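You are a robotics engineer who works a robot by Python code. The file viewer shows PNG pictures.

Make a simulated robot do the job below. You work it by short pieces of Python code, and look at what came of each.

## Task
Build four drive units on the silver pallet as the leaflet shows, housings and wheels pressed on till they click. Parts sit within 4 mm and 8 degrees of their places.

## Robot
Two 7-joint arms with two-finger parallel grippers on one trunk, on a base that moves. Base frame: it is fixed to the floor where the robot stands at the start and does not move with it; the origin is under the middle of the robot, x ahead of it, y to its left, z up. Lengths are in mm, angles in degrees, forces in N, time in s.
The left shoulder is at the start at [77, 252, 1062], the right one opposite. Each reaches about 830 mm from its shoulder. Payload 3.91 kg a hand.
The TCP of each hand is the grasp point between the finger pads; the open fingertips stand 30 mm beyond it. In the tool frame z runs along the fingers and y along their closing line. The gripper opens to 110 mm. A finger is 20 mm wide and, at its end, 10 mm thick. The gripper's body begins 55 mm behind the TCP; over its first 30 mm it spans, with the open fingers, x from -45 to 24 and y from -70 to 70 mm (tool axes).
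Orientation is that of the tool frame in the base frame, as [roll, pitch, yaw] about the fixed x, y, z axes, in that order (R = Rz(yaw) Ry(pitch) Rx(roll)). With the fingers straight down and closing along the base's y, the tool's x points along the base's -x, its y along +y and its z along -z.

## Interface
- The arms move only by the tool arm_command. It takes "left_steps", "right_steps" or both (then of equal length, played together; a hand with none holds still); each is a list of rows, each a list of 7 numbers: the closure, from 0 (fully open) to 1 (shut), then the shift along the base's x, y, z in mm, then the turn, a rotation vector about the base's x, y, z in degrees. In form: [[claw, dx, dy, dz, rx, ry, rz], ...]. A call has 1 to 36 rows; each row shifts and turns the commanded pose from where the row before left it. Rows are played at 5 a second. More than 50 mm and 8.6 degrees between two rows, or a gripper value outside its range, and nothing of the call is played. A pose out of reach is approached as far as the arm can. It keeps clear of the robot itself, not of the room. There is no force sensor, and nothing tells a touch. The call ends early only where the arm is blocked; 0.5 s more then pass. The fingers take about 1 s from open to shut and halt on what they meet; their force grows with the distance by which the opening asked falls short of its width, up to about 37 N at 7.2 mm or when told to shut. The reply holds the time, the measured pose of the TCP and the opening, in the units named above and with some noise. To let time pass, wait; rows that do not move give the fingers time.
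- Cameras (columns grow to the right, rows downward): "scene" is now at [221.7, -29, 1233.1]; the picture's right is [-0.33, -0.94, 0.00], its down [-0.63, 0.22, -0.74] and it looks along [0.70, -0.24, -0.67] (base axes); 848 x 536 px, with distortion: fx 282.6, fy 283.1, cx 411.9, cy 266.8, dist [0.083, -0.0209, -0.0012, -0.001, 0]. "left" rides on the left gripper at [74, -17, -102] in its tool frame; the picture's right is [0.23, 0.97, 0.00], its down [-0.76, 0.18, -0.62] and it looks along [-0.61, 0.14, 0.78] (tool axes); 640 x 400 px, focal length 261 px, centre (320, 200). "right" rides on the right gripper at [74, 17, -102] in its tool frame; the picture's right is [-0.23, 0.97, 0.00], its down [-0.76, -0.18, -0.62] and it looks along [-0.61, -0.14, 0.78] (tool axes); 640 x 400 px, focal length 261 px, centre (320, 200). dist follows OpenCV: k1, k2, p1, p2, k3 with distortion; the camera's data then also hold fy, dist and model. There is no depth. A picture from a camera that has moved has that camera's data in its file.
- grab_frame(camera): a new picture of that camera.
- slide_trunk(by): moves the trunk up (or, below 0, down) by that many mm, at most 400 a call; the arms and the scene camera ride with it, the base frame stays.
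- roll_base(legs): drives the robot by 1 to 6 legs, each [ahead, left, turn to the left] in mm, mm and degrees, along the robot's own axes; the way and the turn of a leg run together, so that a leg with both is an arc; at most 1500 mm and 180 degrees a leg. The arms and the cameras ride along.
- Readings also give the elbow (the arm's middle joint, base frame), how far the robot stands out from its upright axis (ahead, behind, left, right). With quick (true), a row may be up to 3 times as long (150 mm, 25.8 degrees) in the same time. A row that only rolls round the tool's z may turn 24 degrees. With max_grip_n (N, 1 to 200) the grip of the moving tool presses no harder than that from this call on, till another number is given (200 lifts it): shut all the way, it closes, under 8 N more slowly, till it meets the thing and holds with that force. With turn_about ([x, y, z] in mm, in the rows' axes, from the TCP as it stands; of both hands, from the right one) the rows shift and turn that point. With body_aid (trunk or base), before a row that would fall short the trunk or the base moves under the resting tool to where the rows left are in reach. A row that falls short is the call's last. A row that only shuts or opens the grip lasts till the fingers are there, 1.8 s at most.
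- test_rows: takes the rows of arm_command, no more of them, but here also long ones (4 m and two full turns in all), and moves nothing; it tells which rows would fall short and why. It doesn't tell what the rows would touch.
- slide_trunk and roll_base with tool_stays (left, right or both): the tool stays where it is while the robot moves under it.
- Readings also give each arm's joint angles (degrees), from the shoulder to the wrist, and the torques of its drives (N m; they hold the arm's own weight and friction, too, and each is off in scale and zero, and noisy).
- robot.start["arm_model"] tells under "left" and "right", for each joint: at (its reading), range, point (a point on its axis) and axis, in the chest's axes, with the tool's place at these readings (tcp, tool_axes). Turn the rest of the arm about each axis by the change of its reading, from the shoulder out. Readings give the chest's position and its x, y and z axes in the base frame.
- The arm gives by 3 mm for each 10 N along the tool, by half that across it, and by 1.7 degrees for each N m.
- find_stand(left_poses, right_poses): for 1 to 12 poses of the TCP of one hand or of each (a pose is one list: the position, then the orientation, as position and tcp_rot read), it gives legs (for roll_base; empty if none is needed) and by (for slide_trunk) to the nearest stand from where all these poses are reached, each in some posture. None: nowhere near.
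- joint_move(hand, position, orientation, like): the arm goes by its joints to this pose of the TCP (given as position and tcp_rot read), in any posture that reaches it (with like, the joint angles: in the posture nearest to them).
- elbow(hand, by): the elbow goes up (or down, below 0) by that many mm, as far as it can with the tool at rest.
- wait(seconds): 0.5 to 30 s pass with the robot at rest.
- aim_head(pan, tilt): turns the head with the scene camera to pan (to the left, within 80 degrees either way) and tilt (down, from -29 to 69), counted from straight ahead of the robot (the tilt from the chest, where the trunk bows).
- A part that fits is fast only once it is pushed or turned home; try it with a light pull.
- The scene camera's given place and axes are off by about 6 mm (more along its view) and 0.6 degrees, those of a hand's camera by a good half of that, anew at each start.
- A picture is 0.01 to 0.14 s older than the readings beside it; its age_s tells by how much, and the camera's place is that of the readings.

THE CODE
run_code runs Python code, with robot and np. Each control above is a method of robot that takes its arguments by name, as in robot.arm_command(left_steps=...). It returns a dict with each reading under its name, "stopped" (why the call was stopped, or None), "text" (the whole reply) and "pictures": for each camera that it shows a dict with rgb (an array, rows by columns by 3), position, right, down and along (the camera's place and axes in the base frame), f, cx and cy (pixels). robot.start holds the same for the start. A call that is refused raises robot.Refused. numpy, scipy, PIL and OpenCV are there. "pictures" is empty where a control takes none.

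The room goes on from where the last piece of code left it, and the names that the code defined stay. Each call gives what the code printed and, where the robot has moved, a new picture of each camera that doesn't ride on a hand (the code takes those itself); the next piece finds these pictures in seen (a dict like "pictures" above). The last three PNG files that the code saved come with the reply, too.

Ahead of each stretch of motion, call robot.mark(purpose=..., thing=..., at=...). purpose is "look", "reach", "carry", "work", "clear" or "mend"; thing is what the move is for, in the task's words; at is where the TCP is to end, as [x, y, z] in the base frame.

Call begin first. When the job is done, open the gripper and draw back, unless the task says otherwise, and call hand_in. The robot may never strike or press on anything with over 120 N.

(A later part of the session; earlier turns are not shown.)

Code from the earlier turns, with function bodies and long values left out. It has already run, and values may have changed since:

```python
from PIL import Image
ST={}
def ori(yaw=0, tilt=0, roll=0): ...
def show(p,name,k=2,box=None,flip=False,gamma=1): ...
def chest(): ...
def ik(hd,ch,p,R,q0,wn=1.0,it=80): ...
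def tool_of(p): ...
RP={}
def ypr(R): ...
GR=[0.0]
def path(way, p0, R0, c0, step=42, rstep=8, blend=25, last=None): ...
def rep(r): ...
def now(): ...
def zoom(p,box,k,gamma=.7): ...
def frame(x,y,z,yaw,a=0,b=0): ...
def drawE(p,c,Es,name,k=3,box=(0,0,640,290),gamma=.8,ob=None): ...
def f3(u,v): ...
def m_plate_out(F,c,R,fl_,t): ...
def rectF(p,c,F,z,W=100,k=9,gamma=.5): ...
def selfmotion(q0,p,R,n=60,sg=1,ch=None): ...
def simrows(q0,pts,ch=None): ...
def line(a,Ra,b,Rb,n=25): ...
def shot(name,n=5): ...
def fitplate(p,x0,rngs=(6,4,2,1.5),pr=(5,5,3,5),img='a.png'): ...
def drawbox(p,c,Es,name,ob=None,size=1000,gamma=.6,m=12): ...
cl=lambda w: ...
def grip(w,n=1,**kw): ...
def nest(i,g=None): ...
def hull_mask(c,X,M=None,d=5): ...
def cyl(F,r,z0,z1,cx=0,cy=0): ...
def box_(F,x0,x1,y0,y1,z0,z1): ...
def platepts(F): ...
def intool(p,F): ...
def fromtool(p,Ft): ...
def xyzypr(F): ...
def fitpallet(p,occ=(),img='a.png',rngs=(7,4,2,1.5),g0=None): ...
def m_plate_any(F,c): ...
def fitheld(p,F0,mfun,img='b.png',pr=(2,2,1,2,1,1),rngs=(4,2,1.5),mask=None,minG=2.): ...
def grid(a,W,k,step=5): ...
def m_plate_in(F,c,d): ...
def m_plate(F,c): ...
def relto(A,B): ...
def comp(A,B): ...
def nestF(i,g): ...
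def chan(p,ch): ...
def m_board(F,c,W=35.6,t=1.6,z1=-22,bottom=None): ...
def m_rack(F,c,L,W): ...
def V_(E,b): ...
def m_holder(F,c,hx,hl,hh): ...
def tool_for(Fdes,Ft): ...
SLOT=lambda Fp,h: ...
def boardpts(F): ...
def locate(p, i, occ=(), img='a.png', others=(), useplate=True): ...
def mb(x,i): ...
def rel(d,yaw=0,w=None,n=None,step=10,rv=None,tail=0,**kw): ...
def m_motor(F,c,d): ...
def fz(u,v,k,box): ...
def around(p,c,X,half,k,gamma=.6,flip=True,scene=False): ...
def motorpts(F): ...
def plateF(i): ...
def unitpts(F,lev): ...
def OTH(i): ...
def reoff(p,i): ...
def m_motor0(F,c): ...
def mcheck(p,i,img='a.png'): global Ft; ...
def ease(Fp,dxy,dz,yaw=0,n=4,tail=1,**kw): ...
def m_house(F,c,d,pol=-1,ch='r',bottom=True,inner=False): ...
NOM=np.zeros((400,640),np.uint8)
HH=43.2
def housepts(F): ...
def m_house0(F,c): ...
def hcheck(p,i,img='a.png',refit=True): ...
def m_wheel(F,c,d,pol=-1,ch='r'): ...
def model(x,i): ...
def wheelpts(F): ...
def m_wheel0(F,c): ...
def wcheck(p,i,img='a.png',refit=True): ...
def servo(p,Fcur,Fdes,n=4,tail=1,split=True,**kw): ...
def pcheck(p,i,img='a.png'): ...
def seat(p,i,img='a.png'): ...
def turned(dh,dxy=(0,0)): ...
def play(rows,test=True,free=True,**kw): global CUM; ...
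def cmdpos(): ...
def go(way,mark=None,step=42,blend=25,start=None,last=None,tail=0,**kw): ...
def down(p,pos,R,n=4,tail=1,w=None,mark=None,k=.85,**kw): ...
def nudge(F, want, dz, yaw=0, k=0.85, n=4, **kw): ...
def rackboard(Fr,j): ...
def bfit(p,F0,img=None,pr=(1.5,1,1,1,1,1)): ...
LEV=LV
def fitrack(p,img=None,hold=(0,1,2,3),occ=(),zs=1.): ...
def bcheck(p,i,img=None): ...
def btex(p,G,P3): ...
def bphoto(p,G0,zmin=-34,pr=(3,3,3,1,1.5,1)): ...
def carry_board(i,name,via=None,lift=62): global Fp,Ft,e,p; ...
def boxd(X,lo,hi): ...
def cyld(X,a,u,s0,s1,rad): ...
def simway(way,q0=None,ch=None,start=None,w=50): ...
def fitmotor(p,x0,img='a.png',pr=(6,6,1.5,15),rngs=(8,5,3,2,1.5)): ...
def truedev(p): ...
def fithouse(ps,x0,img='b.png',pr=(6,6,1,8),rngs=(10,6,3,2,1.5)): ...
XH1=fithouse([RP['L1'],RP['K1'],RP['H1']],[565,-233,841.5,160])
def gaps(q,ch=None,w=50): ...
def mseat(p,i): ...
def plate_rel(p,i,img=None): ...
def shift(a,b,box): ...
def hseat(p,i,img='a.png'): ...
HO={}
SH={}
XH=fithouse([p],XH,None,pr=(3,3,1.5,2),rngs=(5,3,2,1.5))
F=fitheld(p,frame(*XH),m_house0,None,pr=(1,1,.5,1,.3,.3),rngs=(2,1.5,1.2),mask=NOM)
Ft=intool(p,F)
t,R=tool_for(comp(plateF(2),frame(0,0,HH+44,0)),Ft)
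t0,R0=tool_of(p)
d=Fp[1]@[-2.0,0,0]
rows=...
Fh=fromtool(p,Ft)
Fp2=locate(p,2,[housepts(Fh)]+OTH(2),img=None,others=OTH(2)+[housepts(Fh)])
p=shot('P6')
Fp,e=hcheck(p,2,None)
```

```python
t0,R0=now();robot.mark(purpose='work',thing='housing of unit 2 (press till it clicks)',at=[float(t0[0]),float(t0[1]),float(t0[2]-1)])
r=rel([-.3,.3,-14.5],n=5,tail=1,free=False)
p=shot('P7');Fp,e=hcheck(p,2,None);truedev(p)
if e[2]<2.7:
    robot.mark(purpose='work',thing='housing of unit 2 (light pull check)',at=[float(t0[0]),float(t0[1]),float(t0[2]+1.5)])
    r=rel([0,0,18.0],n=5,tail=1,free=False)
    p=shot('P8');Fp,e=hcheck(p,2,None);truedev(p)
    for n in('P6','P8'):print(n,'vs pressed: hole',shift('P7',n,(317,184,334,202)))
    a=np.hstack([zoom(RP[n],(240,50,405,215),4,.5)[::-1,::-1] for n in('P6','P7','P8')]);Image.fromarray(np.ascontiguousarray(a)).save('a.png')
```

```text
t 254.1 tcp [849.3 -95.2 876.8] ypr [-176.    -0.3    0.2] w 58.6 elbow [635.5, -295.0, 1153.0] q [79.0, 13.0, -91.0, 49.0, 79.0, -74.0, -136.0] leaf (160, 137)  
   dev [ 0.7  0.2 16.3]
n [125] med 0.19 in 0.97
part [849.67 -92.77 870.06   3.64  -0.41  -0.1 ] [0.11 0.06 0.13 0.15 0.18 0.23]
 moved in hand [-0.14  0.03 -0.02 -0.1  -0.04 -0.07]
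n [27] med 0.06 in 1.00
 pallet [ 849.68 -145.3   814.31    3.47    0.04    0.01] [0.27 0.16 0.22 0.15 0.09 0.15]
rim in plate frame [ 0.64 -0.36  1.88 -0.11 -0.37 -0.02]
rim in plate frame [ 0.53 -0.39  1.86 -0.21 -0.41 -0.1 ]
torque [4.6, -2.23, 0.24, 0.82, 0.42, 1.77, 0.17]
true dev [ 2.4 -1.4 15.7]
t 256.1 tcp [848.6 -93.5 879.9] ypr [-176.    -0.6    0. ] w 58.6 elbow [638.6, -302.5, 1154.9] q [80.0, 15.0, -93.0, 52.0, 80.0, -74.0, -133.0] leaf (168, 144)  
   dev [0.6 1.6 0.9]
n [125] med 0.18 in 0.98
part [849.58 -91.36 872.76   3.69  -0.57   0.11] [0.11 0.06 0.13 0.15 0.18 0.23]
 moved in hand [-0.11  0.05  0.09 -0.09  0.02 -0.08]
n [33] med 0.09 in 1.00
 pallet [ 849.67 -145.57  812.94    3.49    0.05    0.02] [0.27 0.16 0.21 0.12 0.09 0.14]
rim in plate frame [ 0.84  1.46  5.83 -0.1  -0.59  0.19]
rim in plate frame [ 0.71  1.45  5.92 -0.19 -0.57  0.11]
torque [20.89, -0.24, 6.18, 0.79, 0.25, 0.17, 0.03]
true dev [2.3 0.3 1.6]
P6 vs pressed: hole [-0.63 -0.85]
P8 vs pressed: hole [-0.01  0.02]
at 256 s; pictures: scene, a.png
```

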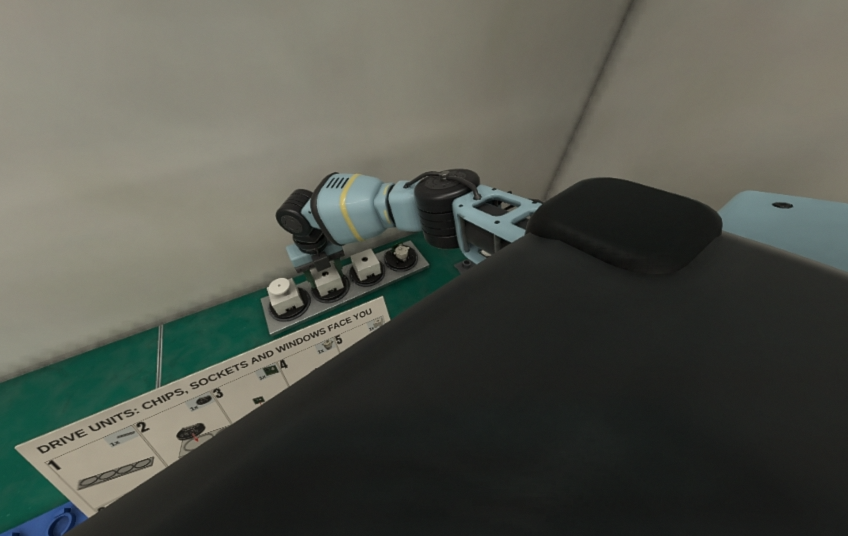

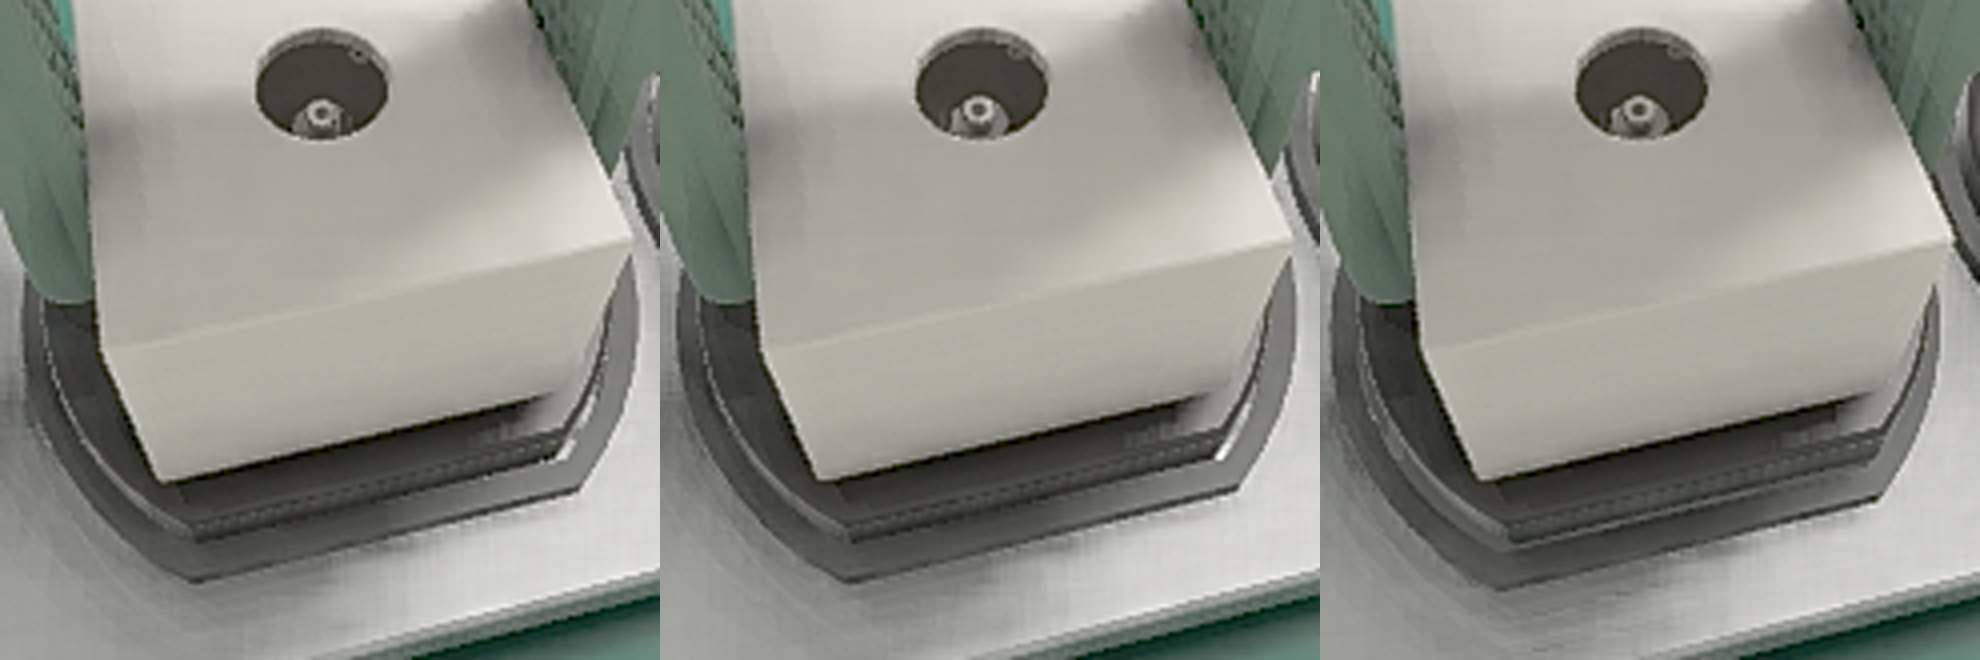

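```python
robot.mark(purpose='work',thing='housing of unit 2 (set back after the check)',at=[float(t0[0]),float(t0[1]),float(t0[2]-1)])
r=ease(Fp,[-.2,-1.1],-4.5,n=4,free=False)
p=shot('P9');Fp,e=hcheck(p,2,None)
if e[2]<2.8:
    robot.mark(purpose='clear',thing='housing of unit 2',at=[float(t0[0]),float(t0[1]),916.])
    r=play([[cl(70),0,0,0,0,0,0]],test=False)
    p=shot('P10');LEV[2]=3;HO[2],SH[2]=hseat(p,2)
t0=now()[0]
W=[([t0[0],t0[1],920],ori(183),cl(70)),([760,-230,918],ori(175),cl(70)),([640,-275,900],ori(164),cl(70)),([575,-262,884],ori(162.4),cl(70)),([567.7,-235,880],ori(162.4),cl(70))]
q=simway(W+[([567.7,-232.8,847],ori(162.4)),([568,-236,866],ori(162.4)),([580,-285,895],ori(155)),([700,-320,925],ori(90)),([842,-306,932],ori(15)),([864,-305,918],ori(3.4)),([864,-305,874],ori(3.4))],w=70)
```

```text
t 257.2 tcp [850.2 -95.4 876.1] ypr [-176.1   -0.4    0.1] w 58.6 elbow [637.0, -303.2, 1156.6] q [80.0, 14.0, -93.0, 51.0, 80.0, -74.0, -134.0] leaf (167, 142)  
   dev [ 0.5 -0.   1.8]
n [126] med 0.21 in 0.97
part [849.31 -94.06 869.11   3.6   -0.39   0.09] [0.11 0.06 0.13 0.15 0.18 0.23]
 moved in hand [-0.16  0.06  0.02 -0.12  0.03 -0.07]
n [33] med 0.07 in 0.97
 pallet [ 849.77 -146.38  813.14    3.37    0.     -0.  ] [0.21 0.15 0.16 0.1  0.07 0.14]
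rim in plate frame [ 0.15 -0.42  2.05 -0.04 -0.41  0.16]
rim in plate frame [-0.04 -0.42  2.07 -0.15 -0.39  0.09]
torque [18.94, 0.15, 4.95, -0.17, 0.07, -0.16, 0.04]
t 258.6 tcp [849.7 -96.1 873.9] ypr [-176.1   -0.4    0.1] w 69.6 elbow [637.3, -302.2, 1152.6] q [80.0, 14.0, -93.0, 51.0, 80.0, -74.0, -134.0] leaf (166, 142)  
   dev [0.5 0.7 1.4]
n [26] med 0.07 in 0.96
 pallet [ 849.81 -145.16  814.2     3.43    0.06   -0.01] [0.3  0.18 0.27 0.16 0.1  0.15]
n [116] med 0.16 in 0.94
part [849.45 -92.84 870.34   3.68  -0.28   0.06] [0.11 0.06 0.15 0.16 0.15 0.2 ]
housing 2 in plate frame [-0.17 -0.5  45.44 -0.13 -0.28  0.06]
n [8] med 0.07 in 1.00
shaft in housing frame [-0.65 -0.11]
[849.97 -93.49 920.  ] q [  84   17  -91   56   82  -78 -131] err 0 marg 37 elb [ 644. -313. 1177.] {}
[ 760. -230.  918.] q [  82   47  -93   96   77  -76 -112] err 0 marg 37 elb [ 598. -481. 1187.] {}
[ 640. -275.  900.] q [ 76  62 -97 122  67 -74 -88] err 0 marg 22 elb [ 541. -551. 1186.] {'body': 58, 'wrist': 68}
[ 575. -262.  884.] q [  71   62 -100  131   58  -75  -76] err 0 marg 13 elb [ 534. -552. 1171.] {'fing': 64, 'body': 24, 'neck': 59, 'wrist': 65}
[ 567.7 -235.   880. ] q [  70   57 -100  131   56  -77  -71] err 0 marg 13 elb [ 550. -531. 1157.] {'fing': 47, 'body': 0, 'neck': 32, 'wrist': 36}
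[ 567.7 -232.8  847. ] q [  67   54 -101  127   53  -73  -71] err 0 marg 13 elb [ 550. -523. 1142.] {'fing': 47, 'body': 0, 'neck': 30, 'wrist': 34}
[ 568. -236.  866.] q [  69   56 -101  129   55  -75  -71] err 0 marg 15 elb [ 549. -529. 1151.] {'fing': 54, 'body': 0, 'neck': 30, 'wrist': 34}
[ 580. -285.  895.] q [ 72  67 -98 132  60 -74 -73] err 0 marg 12 elb [ 516. -570. 1183.] {'fing': 54, 'body': 0, 'neck': 33, 'wrist': 38}
[ 700. -320.  925.] q [ 75  65 -88 112  74 -77 -30] err 0 marg 12 elb [ 528. -564. 1194.] {'body': 45}
[ 842. -306.  932.] q [ 78  47 -82  76  78 -81  26] err 0 marg 32 elb [ 595. -482. 1177.] {}
[ 864. -305.  918.] q [ 77  43 -81  68  78 -80  33] err 0 marg 34 elb [ 605. -461. 1170.] {}
[ 864. -305.  874.] q [ 74  40 -82  63  77 -75  31] err 0 marg 35 elb [ 604. -448. 1150.] {}
at 259 s; pictures: scene, a.png
```

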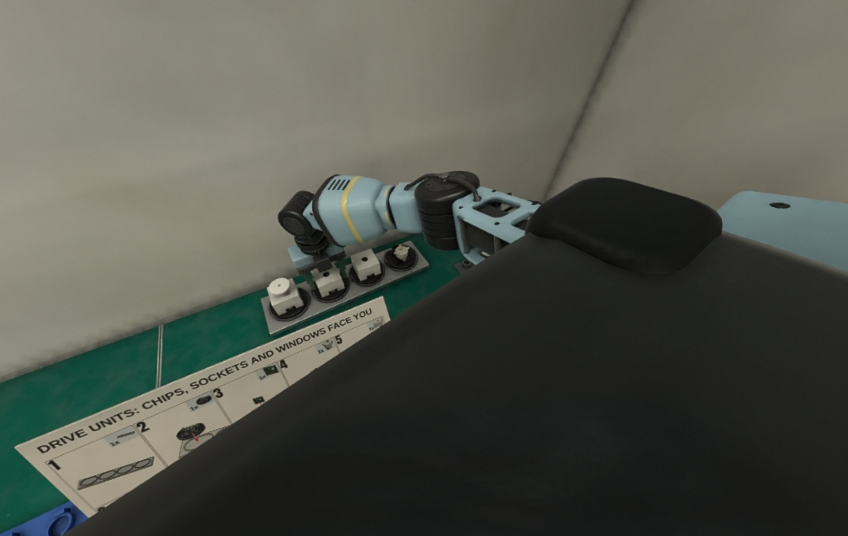

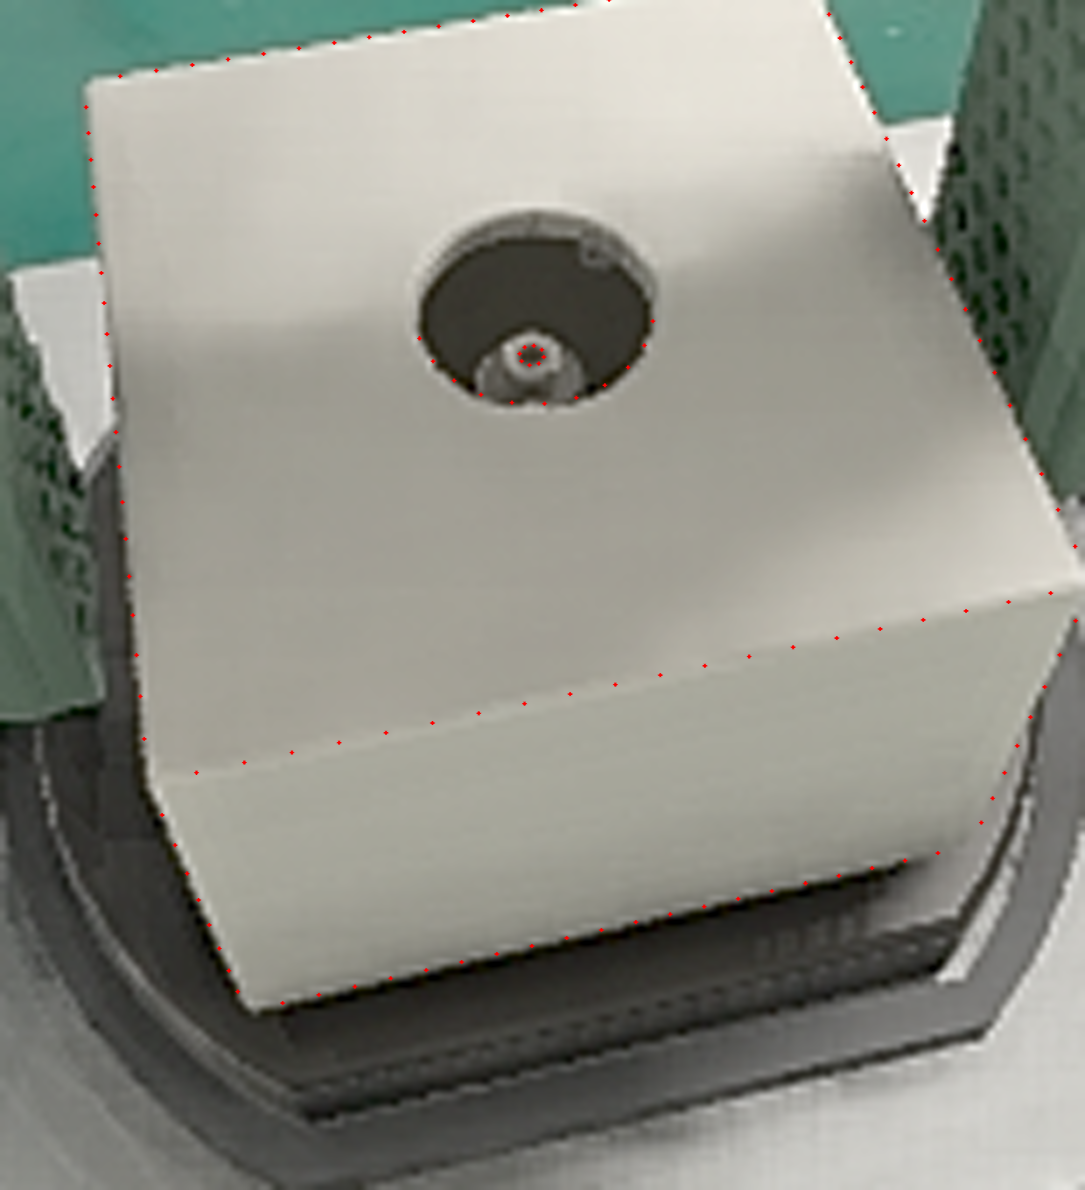

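```python
Hc=np.array([567.7,-232.8,841.5])
def hgrip(yaw,tilt,up=0):
    R=ori(yaw,tilt);return Hc+[0,0,-12.5+up]-R.apply([0,0,18]),R
for yaw in(162.4,72.4,-17.6):
    for tilt in((0,10,15,20,25) if yaw>0 else (0,-10,-15,-20)):
        o=[]
        for up in(0,20,36):
            t,R=hgrip(yaw,tilt,up);q,e_,m,P=ik('right',chest(),t,R,[68,55,-100,128,54,-74,90-yaw],wn=0,it=30);g=gaps(q,w=70);k=min(g,key=g.get);o.append((k,g[k],int(m)))
        print(yaw,tilt,t.round(),q.round(),o)
```

```text
162.4 0 [ 568. -233.  883.] [ 70.  56. -99. 131.  57. -77. -71.] [('body', 7, 17), ('body', 0, 14), ('body', 0, 12)]
162.4 10 [ 571. -234.  883.] [ 71.  57. -98. 126.  71. -73. -80.] [('body', 25, 22), ('body', 15, 20), ('body', 7, 18)]
162.4 15 [ 572. -234.  882.] [ 72.  57. -97. 122.  77. -72. -85.] [('body', 34, 25), ('body', 25, 23), ('body', 17, 21)]
162.4 20 [ 574. -235.  882.] [ 72.  57. -97. 119.  84. -72. -90.] [('body', 44, 29), ('body', 35, 26), ('body', 27, 24)]
162.4 25 [ 575. -235.  881.] [ 72.  57. -96. 115.  90. -72. -95.] [('body', 55, 33), ('body', 45, 30), ('body', 38, 28)]
72.4 0 [ 568. -233.  883.] [ 70.  56. -99. 131.  57. -77.  19.] [('body', 4, 17), ('body', 4, 14), ('body', 4, 12)]
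72.4 10 [ 567. -236.  883.] [ 67.  63. -98. 134.  52. -66.  17.] [('body', 20, 14), ('body', 17, 11), ('body', 18, 9)]
72.4 15 [ 566. -237.  882.] [ 66.  67. -98. 135.  49. -59.  15.] [('body', 26, 14), ('body', 24, 11), ('body', 25, 9)]
72.4 20 [ 566. -239.  882.] [ 64.  70. -98. 135.  47. -52.  14.] [('body', 31, 13), ('body', 31, 11), ('body', 33, 8)]
72.4 25 [ 565. -240.  881.] [ 62.  72. -98. 135.  45. -45.  13.] [('body', 38, 14), ('body', 38, 11), ('body', 40, 9)]
-17.6 0 [ 568. -233.  883.] [ 70.  56. -99. 131.  57. -77. 109.] [('cam', 16, 17), ('body', 16, 14), ('body', 9, 12)]
-17.6 -10 [ 571. -234.  883.] [ 71.  57. -98. 126.  70. -73. 100.] [('cam', 18, 22), ('cam', 21, 20), ('cam', 24, 18)]
-17.6 -15 [ 572. -234.  882.] [ 72.  57. -97. 123.  77. -72.  95.] [('cam', 19, 25), ('cam', 22, 23), ('cam', 24, 21)]
-17.6 -20 [ 574. -235.  882.] [ 72.  57. -97. 119.  84. -72.  90.] [('cam', 20, 29), ('cam', 23, 26), ('cam', 25, 24)]
at 259 s; pictures: none, as the robot has not moved
```

```python
tg,Rg=hgrip(162.4,18);th=tg-Rg.apply([0,0,41])
W=[([t0[0],t0[1],920],ori(183),cl(70)),([760,-215,920],ori(174,7),cl(71)),([640,-255,905],ori(164,17),cl(72)),(th,Rg,cl(72))]
tp=np.array([864-6,-305,874.])
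WO=[(tg,Rg),(tg+[8,-5,22],Rg),([610,-285,900],ori(150,18)),([720,-325,927],ori(85,18)),(tp+[-20,-3,58],ori(15,18)),(tp+[0,0,44],ori(3.4,18)),(tp,ori(3.4,18))]
q=simway(W+WO,w=72)
rows=path(W,cmdpos(),now()[1],GR[0],blend=18,last=.2);print(len(rows),robot.test_rows(right_steps=rows)['text'])
```

```text
[849.97 -93.49 920.  ] q [  84   17  -91   56   82  -78 -131] err 0 marg 37 elb [ 644. -313. 1177.] {}
[ 760. -215.  920.] q [  81   43  -92   90   84  -80 -115] err 0 marg 35 elb [ 608. -461. 1182.] {}
[ 640. -255.  905.] q [  75   57  -93  111   88  -77 -100] err 0 marg 33 elb [ 557. -532. 1178.] {}
[ 585.08 -238.31  885.11] q [ 71  57 -95 119  83 -73 -91] err 0 marg 25 elb [ 550. -534. 1165.] {'body': 33, 'neck': 62, 'wrist': 48}
[ 573.   -234.48  846.12] q [ 67  55 -97 116  78 -69 -90] err 0 marg 25 elb [ 550. -526. 1146.] {'body': 33, 'neck': 62, 'wrist': 44}
[ 581.   -239.48  868.12] q [ 70  57 -96 117  81 -71 -91] err 0 marg 27 elb [ 549. -532. 1158.] {'body': 38, 'neck': 63, 'wrist': 44}
[ 610. -285.  900.] q [ 72  66 -93 117  87 -71 -90] err 0 marg 26 elb [ 520. -568. 1186.] {'body': 38, 'neck': 65, 'wrist': 48}
[ 720. -325.  927.] q [ 74  71 -87 107  89 -59 -41] err 0 marg 27 elb [ 502. -585. 1203.] {}
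[ 838. -308.  932.] q [ 76  57 -85  93  66 -63  37] err 0 marg 37 elb [ 562. -528. 1184.] {}
[ 858. -305.  918.] q [ 76  52 -85  87  63 -64  49] err 0 marg 51 elb [ 576. -508. 1174.] {}
[ 858. -305.  874.] q [ 72  50 -86  82  61 -60  48] err 0 marg 51 elb [ 577. -497. 1156.] {}
11 every row is in reach
at 259 s; pictures: scene
```

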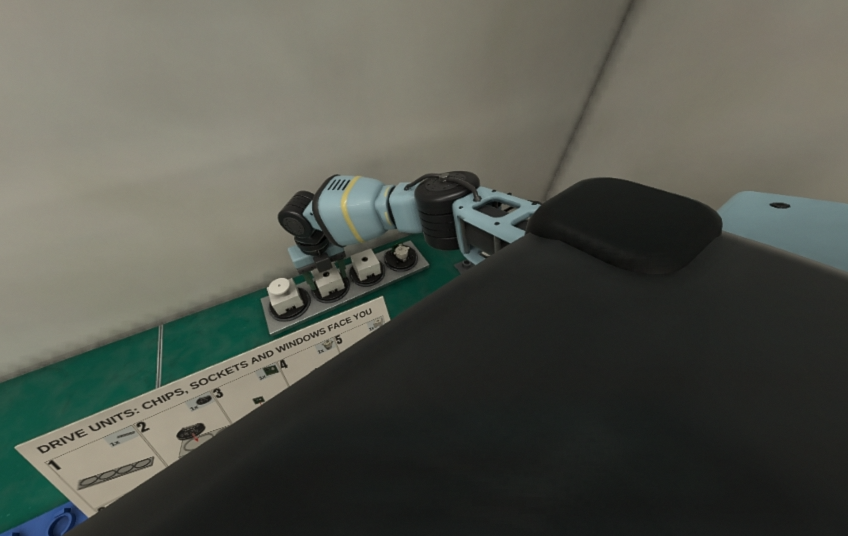

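```python
r=go(W,mark=('reach','housing for unit 4'),blend=16,step=38,last=.15,tail=1)
p=shot('Q1');XH=fithouse([p],XH1,'a.png',pr=(4,4,1.5,3),rngs=(6,4,3,2,1.5));print(xyzypr(intool(p,frame(*XH))),gaps(ST['right_joint angles'],w=72));show(p,'b.png',2,flip=True,gamma=.8)
```

```text
t 261.4 tcp [ 585.3 -239.4  887.4] ypr [162.2  18.3  -0.1] w 71.2 elbow [548.1, -535.0, 1166.4] q [72.0, 58.0, -96.0, 119.0, 83.0, -73.0, -91.0] leaf (334, 101)  
   dev [ 0.8  1.4 -0.3]
n [97] med 0.07 in 1.00
housing [ 564.69 -230.06  841.86  162.36] [0.15 0.09 0.16 0.16]
[  -7.78    0.07   47.93  179.7   -18.13 -179.87] {'fing': 75, 'body': 33, 'cam': 124, 'neck': 62, 'wrist': 48, 'fore': 119, 'elb': 328, 'upper': 272}
at 261 s; pictures: scene, a.png, b.png
```

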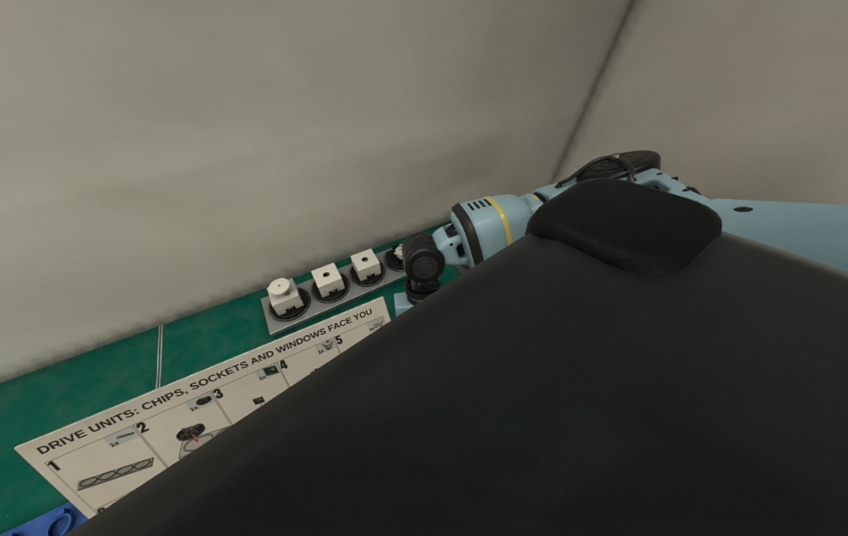

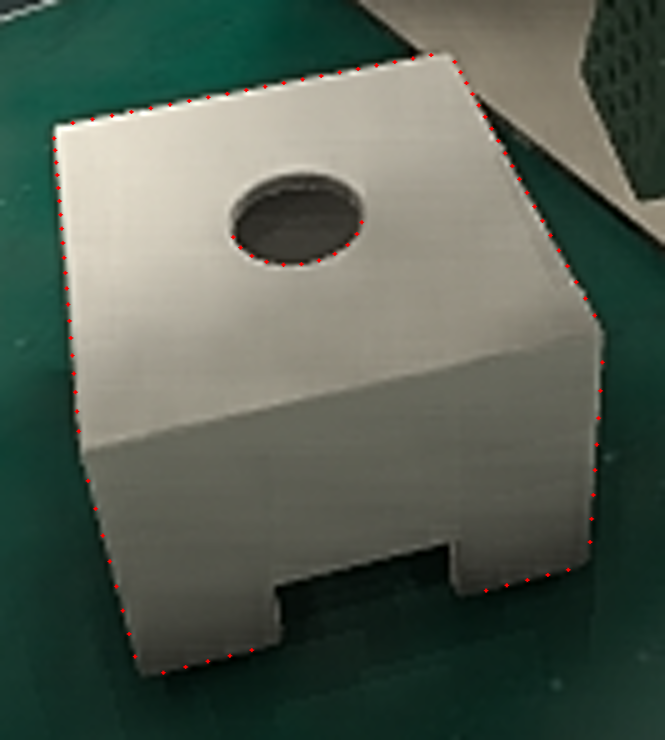

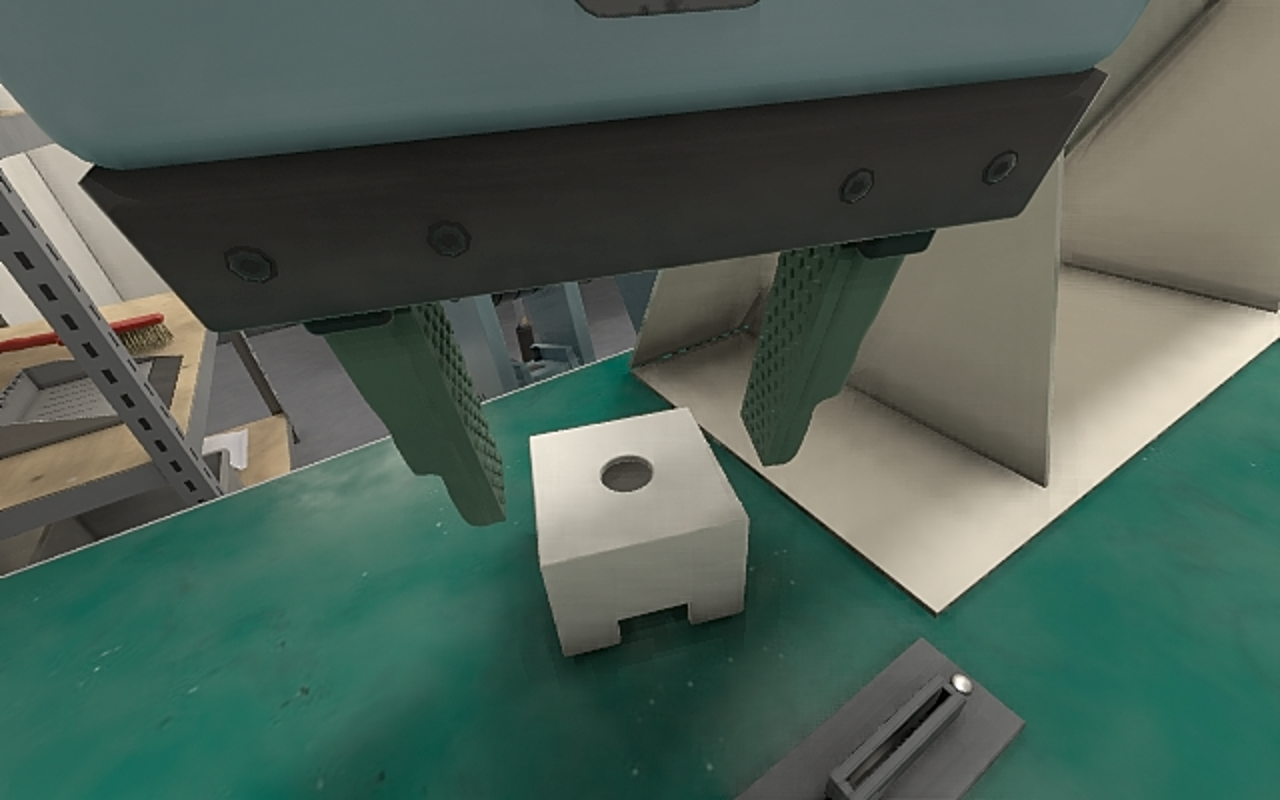

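```python
Hc=XH[:3].copy();tg,Rg=hgrip(XH[3],18)
t0,R0=tool_of(p);d=tg-t0+.6*(t0-cmdpos());rv=(Rg*R0.inv()).as_rotvec(degrees=True);print(d)
rows=[[GR[0],*(d*a),*(rv*g)] for a,g in zip([.2,.33,.32,.15,0],[.6,.4,0,0,0])]
robot.mark(purpose='reach',thing='housing for unit 4',at=tg.tolist())
r=play([[float(v) for v in r_] for r_ in rows])
p=shot('Q2');XH=fithouse([p],XH,'a.png',pr=(3,3,1.5,2),rngs=(5,3,2,1.5));print(xyzypr(intool(p,frame(*XH))),tool_of(p)[0]-hgrip(XH[3],18)[0]+Hc-XH[:3],gaps(ST['right_joint angles'],w=72))
```

```text
[-15.46   5.98 -38.69]
t 262.7 tcp [ 568.9 -233.2  846.9] ypr [162.6  17.7   0.1] w 71.2 elbow [550.1, -525.5, 1144.2] q [68.0, 55.0, -98.0, 117.0, 77.0, -69.0, -89.0] leaf (326, 93)  
   dev [-0.3  1.3 -0.5]
n [76] med 0.08 in 0.96
housing [ 563.72 -230.83  841.05  162.43] [0.13 0.07 0.12 0.15]
[  -3.61    1.72    6.28 -179.71  -17.76  179.91] [0.32 1.73 0.26] {'fing': 78, 'body': 35, 'cam': 120, 'neck': 57, 'wrist': 40, 'fore': 104, 'elb': 312, 'upper': 264}
at 263 s; pictures: scene, a.png
```

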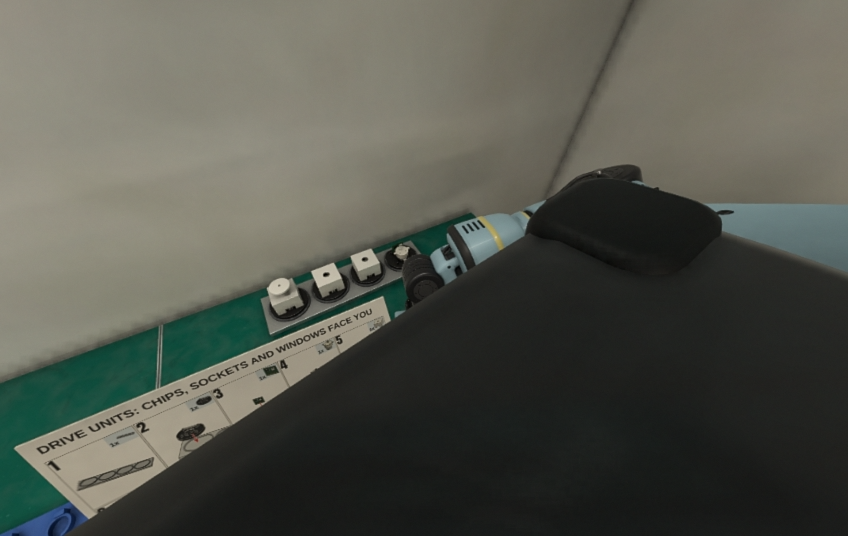

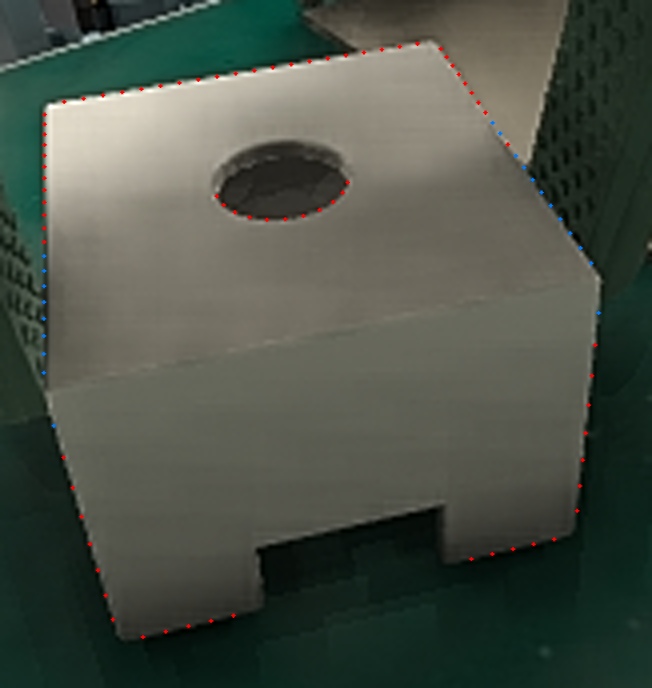

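```python
r=play([[cl(68),-.3,-1.4,0,0,0,0],[cl(48),0,0,0,0,0,0]],test=False)
p=shot('Q3');F=fitheld(p,frame(*XH),m_house0,None,pr=(1.5,1.5,.5,1,.3,.3),rngs=(3,2,1.5,1.2),mask=NOM);Ft=intool(p,F);print(xyzypr(Ft))
t,R=tool_for(comp(plateF(4),frame(0,0,HH+44,0)),Ft);print(t,ypr(R))
t0,R0=tool_of(p)
r=go([(t0+[7,-5,24],R0),([610,-285,902],ori(150,18)),([720,-325,927],ori(85,18)),(t+[-20,-3,14],ori(15,18)),(t,R)],mark=('carry','housing for unit 4'),blend=14,last=.2,tail=1)
p=shot('Q4');Fp,e=hcheck(p,4);truedev(p)
```

```text
t 263.3 tcp [ 569.1 -232.4  847. ] ypr [162.6  17.7   0.1] w 58.6 elbow [547.7, -525.2, 1145.3] q [68.0, 55.0, -98.0, 117.0, 77.0, -69.0, -89.0] leaf (327, 93)  
   dev [-1.2  1.5  0.3]
n [111] med 0.12 in 0.98
part [ 563.32 -230.21  841.86  162.31    0.02    0.01] [0.12 0.07 0.1  0.15 0.14 0.18]
[  -3.38   -0.25    6.23 -179.73  -17.79  179.91]
[ 858.61 -303.51  917.13] [ 3.83 17.79  0.01]
t 268.3 tcp [ 858.3 -305.5  919.1] ypr [ 3.9 18.1  0. ] w 58.6 elbow [573.6, -509.9, 1173.8] q [76.0, 52.0, -85.0, 87.0, 63.0, -64.0, 48.0] leaf (320, 246)  
   dev [-1.2  0.2  0.6]
n [116] med 0.14 in 0.96
part [ 862.43 -303.14  913.04    3.96   -0.64    0.19] [0.12 0.06 0.1  0.17 0.15 0.2 ]
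 moved in hand [-0.32  0.09 -0.    0.21 -0.39  0.12]
n [45] med 0.11 in 1.00
 pallet [ 851.56 -145.9   814.55    3.45    0.06   -0.05] [0.49 0.3  0.24 0.14 0.14 0.14]
rim in plate frame [-1.11  0.28 44.59  0.15 -0.25  0.08]
rim in plate frame [-1.14  0.46 44.59  0.36 -0.64  0.19]
torque [16.85, 2.95, 8.36, 0.81, -0.09, 0.4, 0.06]
true dev [-1.3 -0.8 -0.2]
at 268 s; pictures: scene, a.png
```

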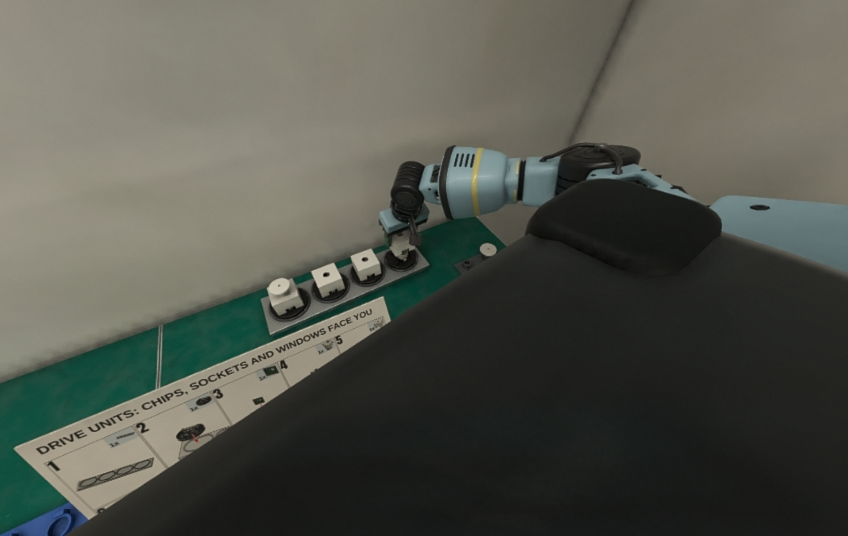

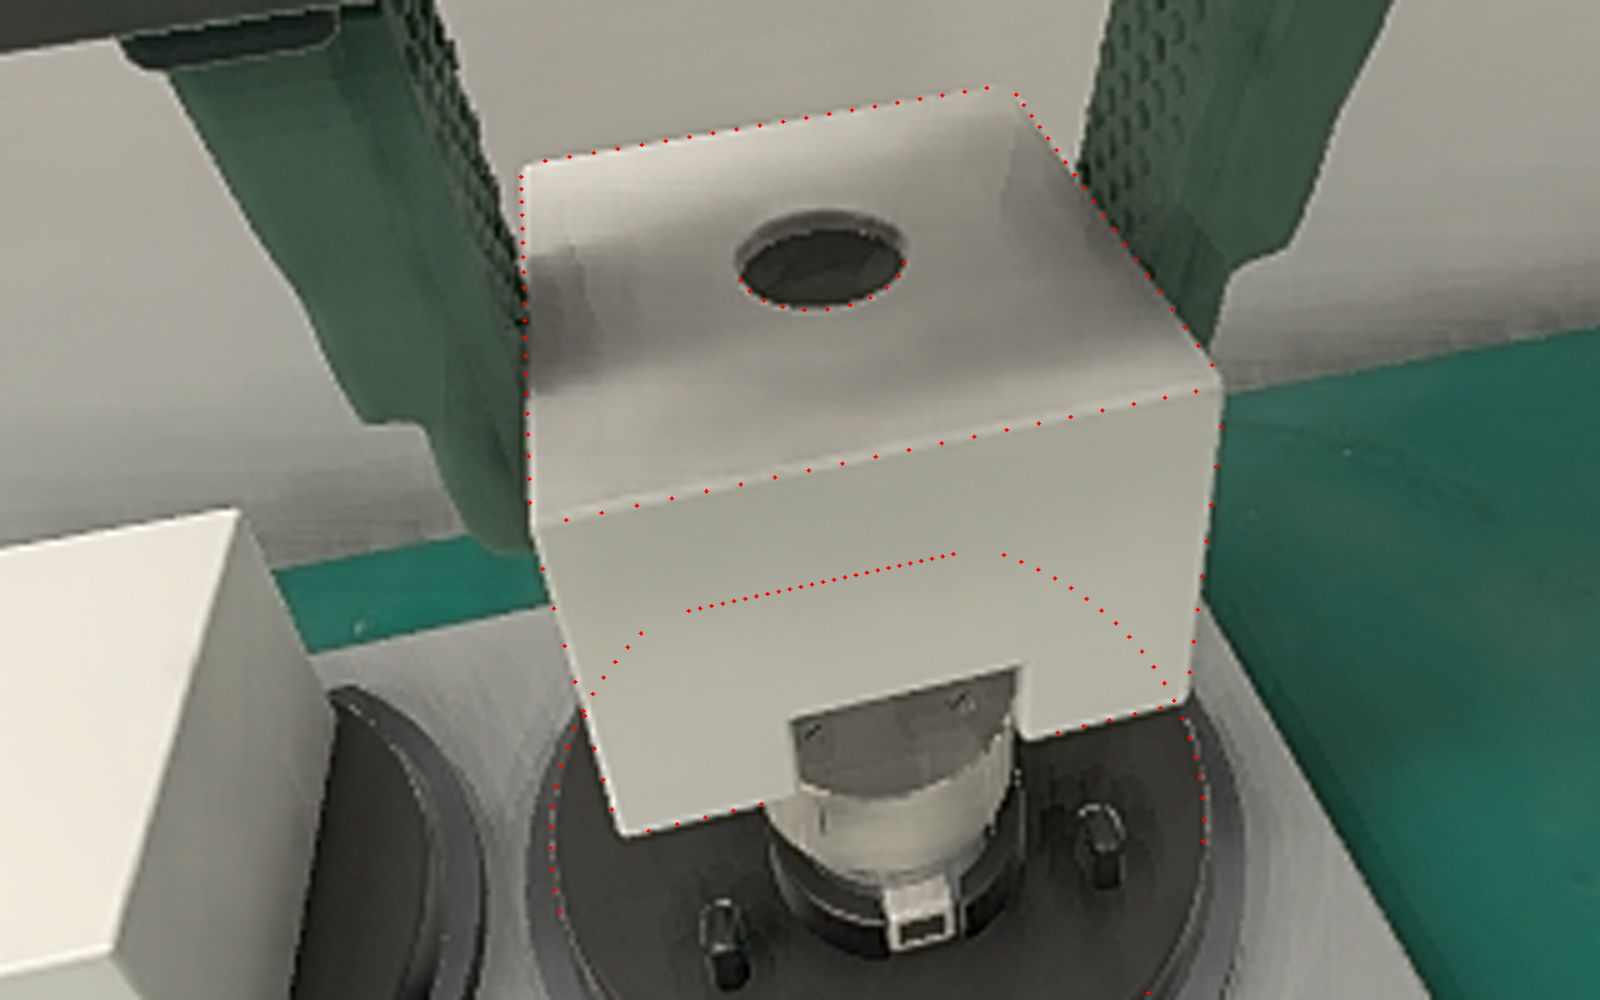

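```python
Fh=fromtool(p,Ft);Fp2=locate(p,4,[housepts(Fh)]+OTH(4),img=None,others=OTH(4)+[housepts(Fh)]);print(xyzypr(relto(Fp2,comp(Fh,frame(0,0,-HH,0)))))
r=ease(Fp,[-.1,-.4],-29.5,yaw=-.2,n=6)
p=shot('Q5');Fp,e=hcheck(p,4);truedev(p)
Fh=fromtool(p,Ft);Fp2=locate(p,4,[housepts(Fh)]+OTH(4),img=None,others=OTH(4)+[housepts(Fh)]);print(xyzypr(relto(Fp2,comp(Fh,frame(0,0,-HH,0)))))
```

```text
n [45] med 0.11 in 1.00
 pallet [ 851.56 -145.9   814.55    3.45    0.06   -0.05] [0.49 0.3  0.24 0.14 0.14 0.14]
n [34] med 0.27 in 0.85
 plate [ 863.25 -303.49  825.2     3.6 ] moved [-0.82 -0.14 -0.05 -0.  ] [0.1  0.13 0.15 1.  ]
[-0.28  0.37 44.64  0.15 -0.25  0.08]
t 270.3 tcp [ 857.4 -305.9  887.9] ypr [ 3.4 18.   0.1] w 58.6 elbow [577.0, -503.8, 1162.4] q [73.0, 51.0, -87.0, 84.0, 62.0, -60.0, 48.0] leaf (316, 242)  
   dev [-0.1 -1.  -1.7]
n [116] med 0.14 in 0.93
part [ 863.39 -305.01  880.99    3.37   -0.71    0.12] [0.13 0.06 0.1  0.17 0.15 0.2 ]
 moved in hand [-0.38  0.09  0.01  0.18 -0.44  0.05]
n [50] med 0.09 in 1.00
 pallet [ 853.27 -147.57  813.36    3.32    0.02   -0.04] [0.37 0.2  0.16 0.12 0.11 0.14]
rim in plate frame [-1.45  0.11 13.72 -0.29 -0.27  0.07]
rim in plate frame [-1.5   0.24 13.73 -0.11 -0.71  0.12]
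torque [17.65, 3.67, 8.16, 0.77, -0.06, 0.27, 0.05]
true dev [-1.9 -0.3 -1.4]
n [50] med 0.09 in 1.00
 pallet [ 853.27 -147.57  813.36    3.32    0.02   -0.04] [0.37 0.2  0.16 0.12 0.11 0.14]
n [34] med 0.28 in 0.71
 plate [ 864.59 -305.39  824.01    3.55] moved [-0.85 -0.34 -0.06  0.08] [0.11 0.12 0.15 1.  ]
[-0.59  0.4  13.77 -0.37 -0.27  0.07]
at 270 s; pictures: scene, a.png
```

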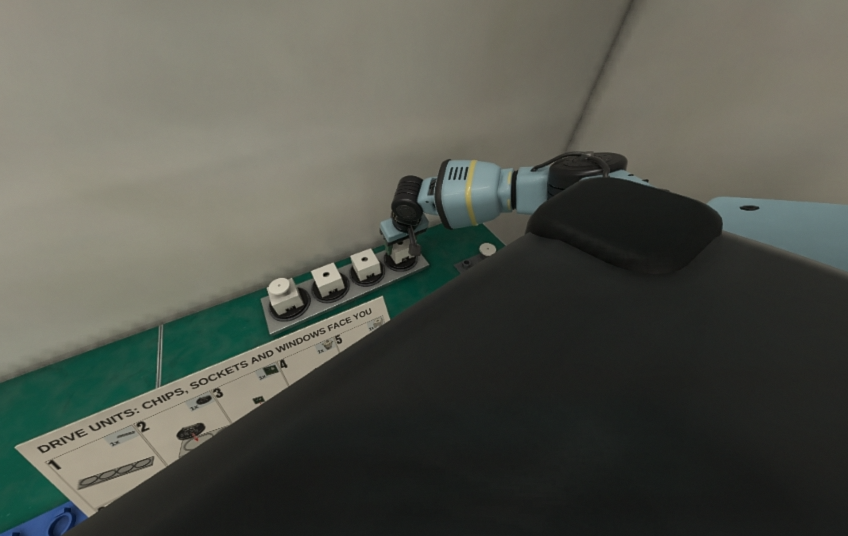

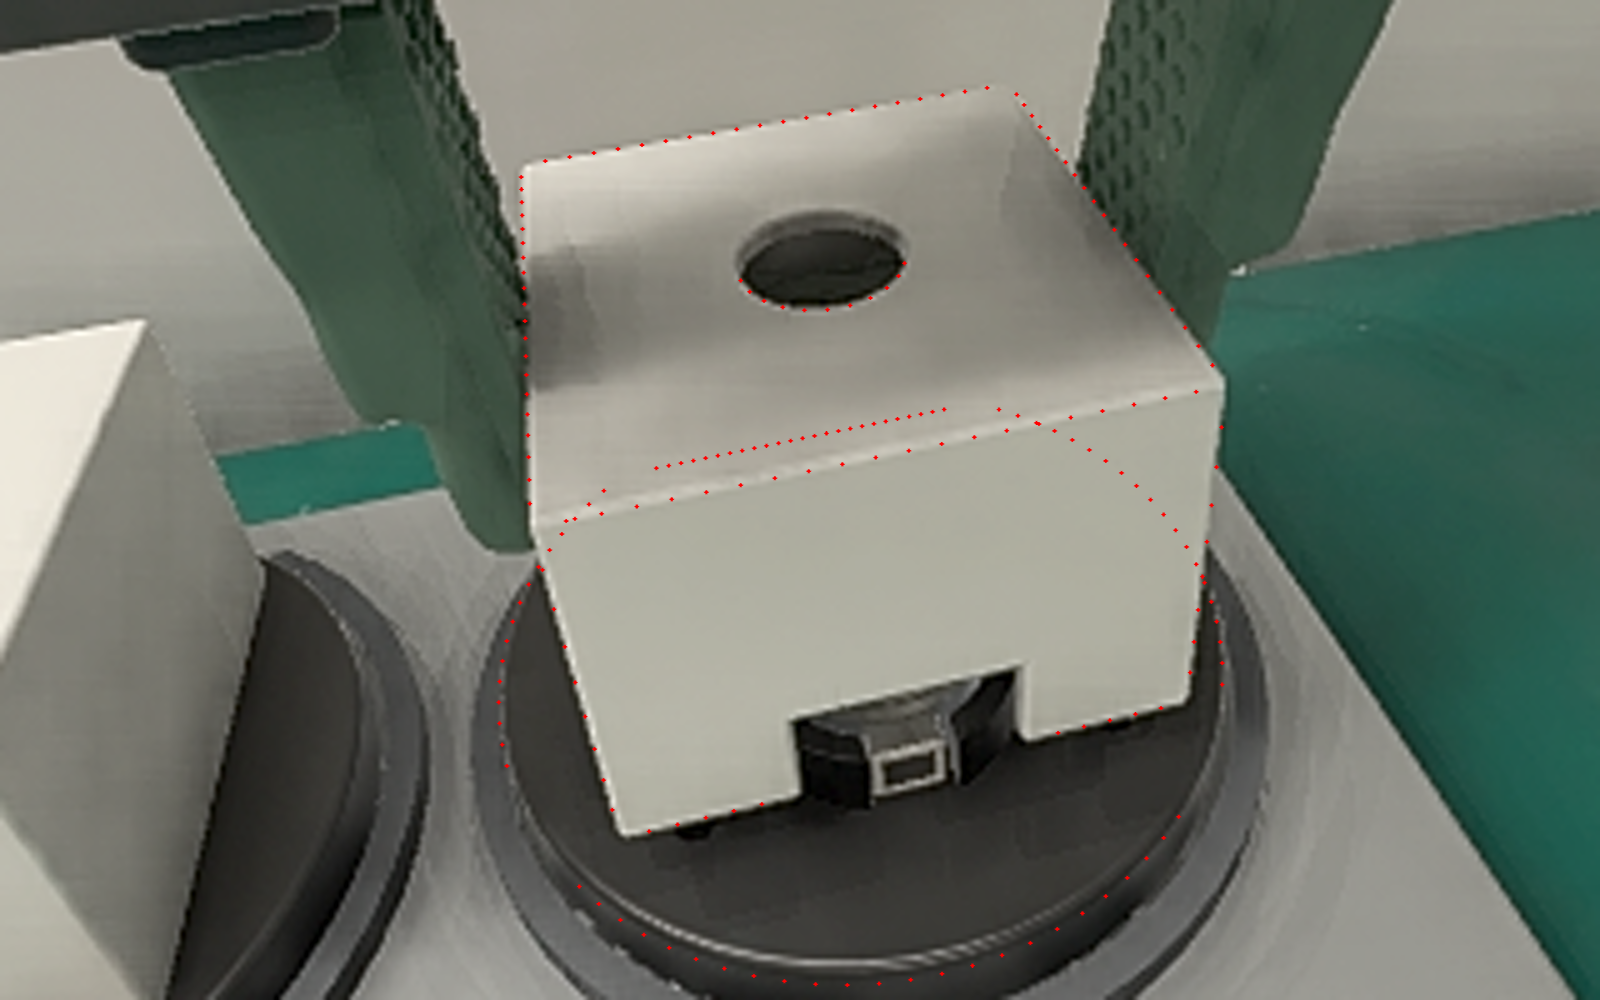

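```python
r=ease(Fp,[.7,0],-11.0,n=5,free=False)
p=shot('Q6');Fp,e=hcheck(p,4);truedev(p)
```

```text
t 271.6 tcp [ 858.5 -304.4  876.7] ypr [ 3.5 18.2 -0.3] w 58.6 elbow [577.3, -497.0, 1159.9] q [73.0, 50.0, -87.0, 83.0, 61.0, -60.0, 49.0] leaf (313, 241)  
   dev [-1.1 -0.4  1.1]
n [116] med 0.14 in 0.91
part [ 863.11 -304.43  872.84    3.41   -0.73   -0.18] [0.12 0.06 0.1  0.17 0.15 0.2 ]
 moved in hand [-0.37  0.1   0.    0.2  -0.47  0.02]
n [51] med 0.06 in 1.00
 pallet [ 852.19 -147.44  814.31    3.41    0.06   -0.03] [0.26 0.18 0.14 0.09 0.1  0.13]
rim in plate frame [-0.88  0.3   4.64 -0.35 -0.26 -0.2 ]
rim in plate frame [-0.9   0.42  4.64 -0.15 -0.73 -0.18]
torque [16.77, 2.0, 7.78, 1.74, 0.22, 0.6, 0.15]
true dev [-1.9  0.1  0.5]
at 272 s; pictures: scene, a.png
```

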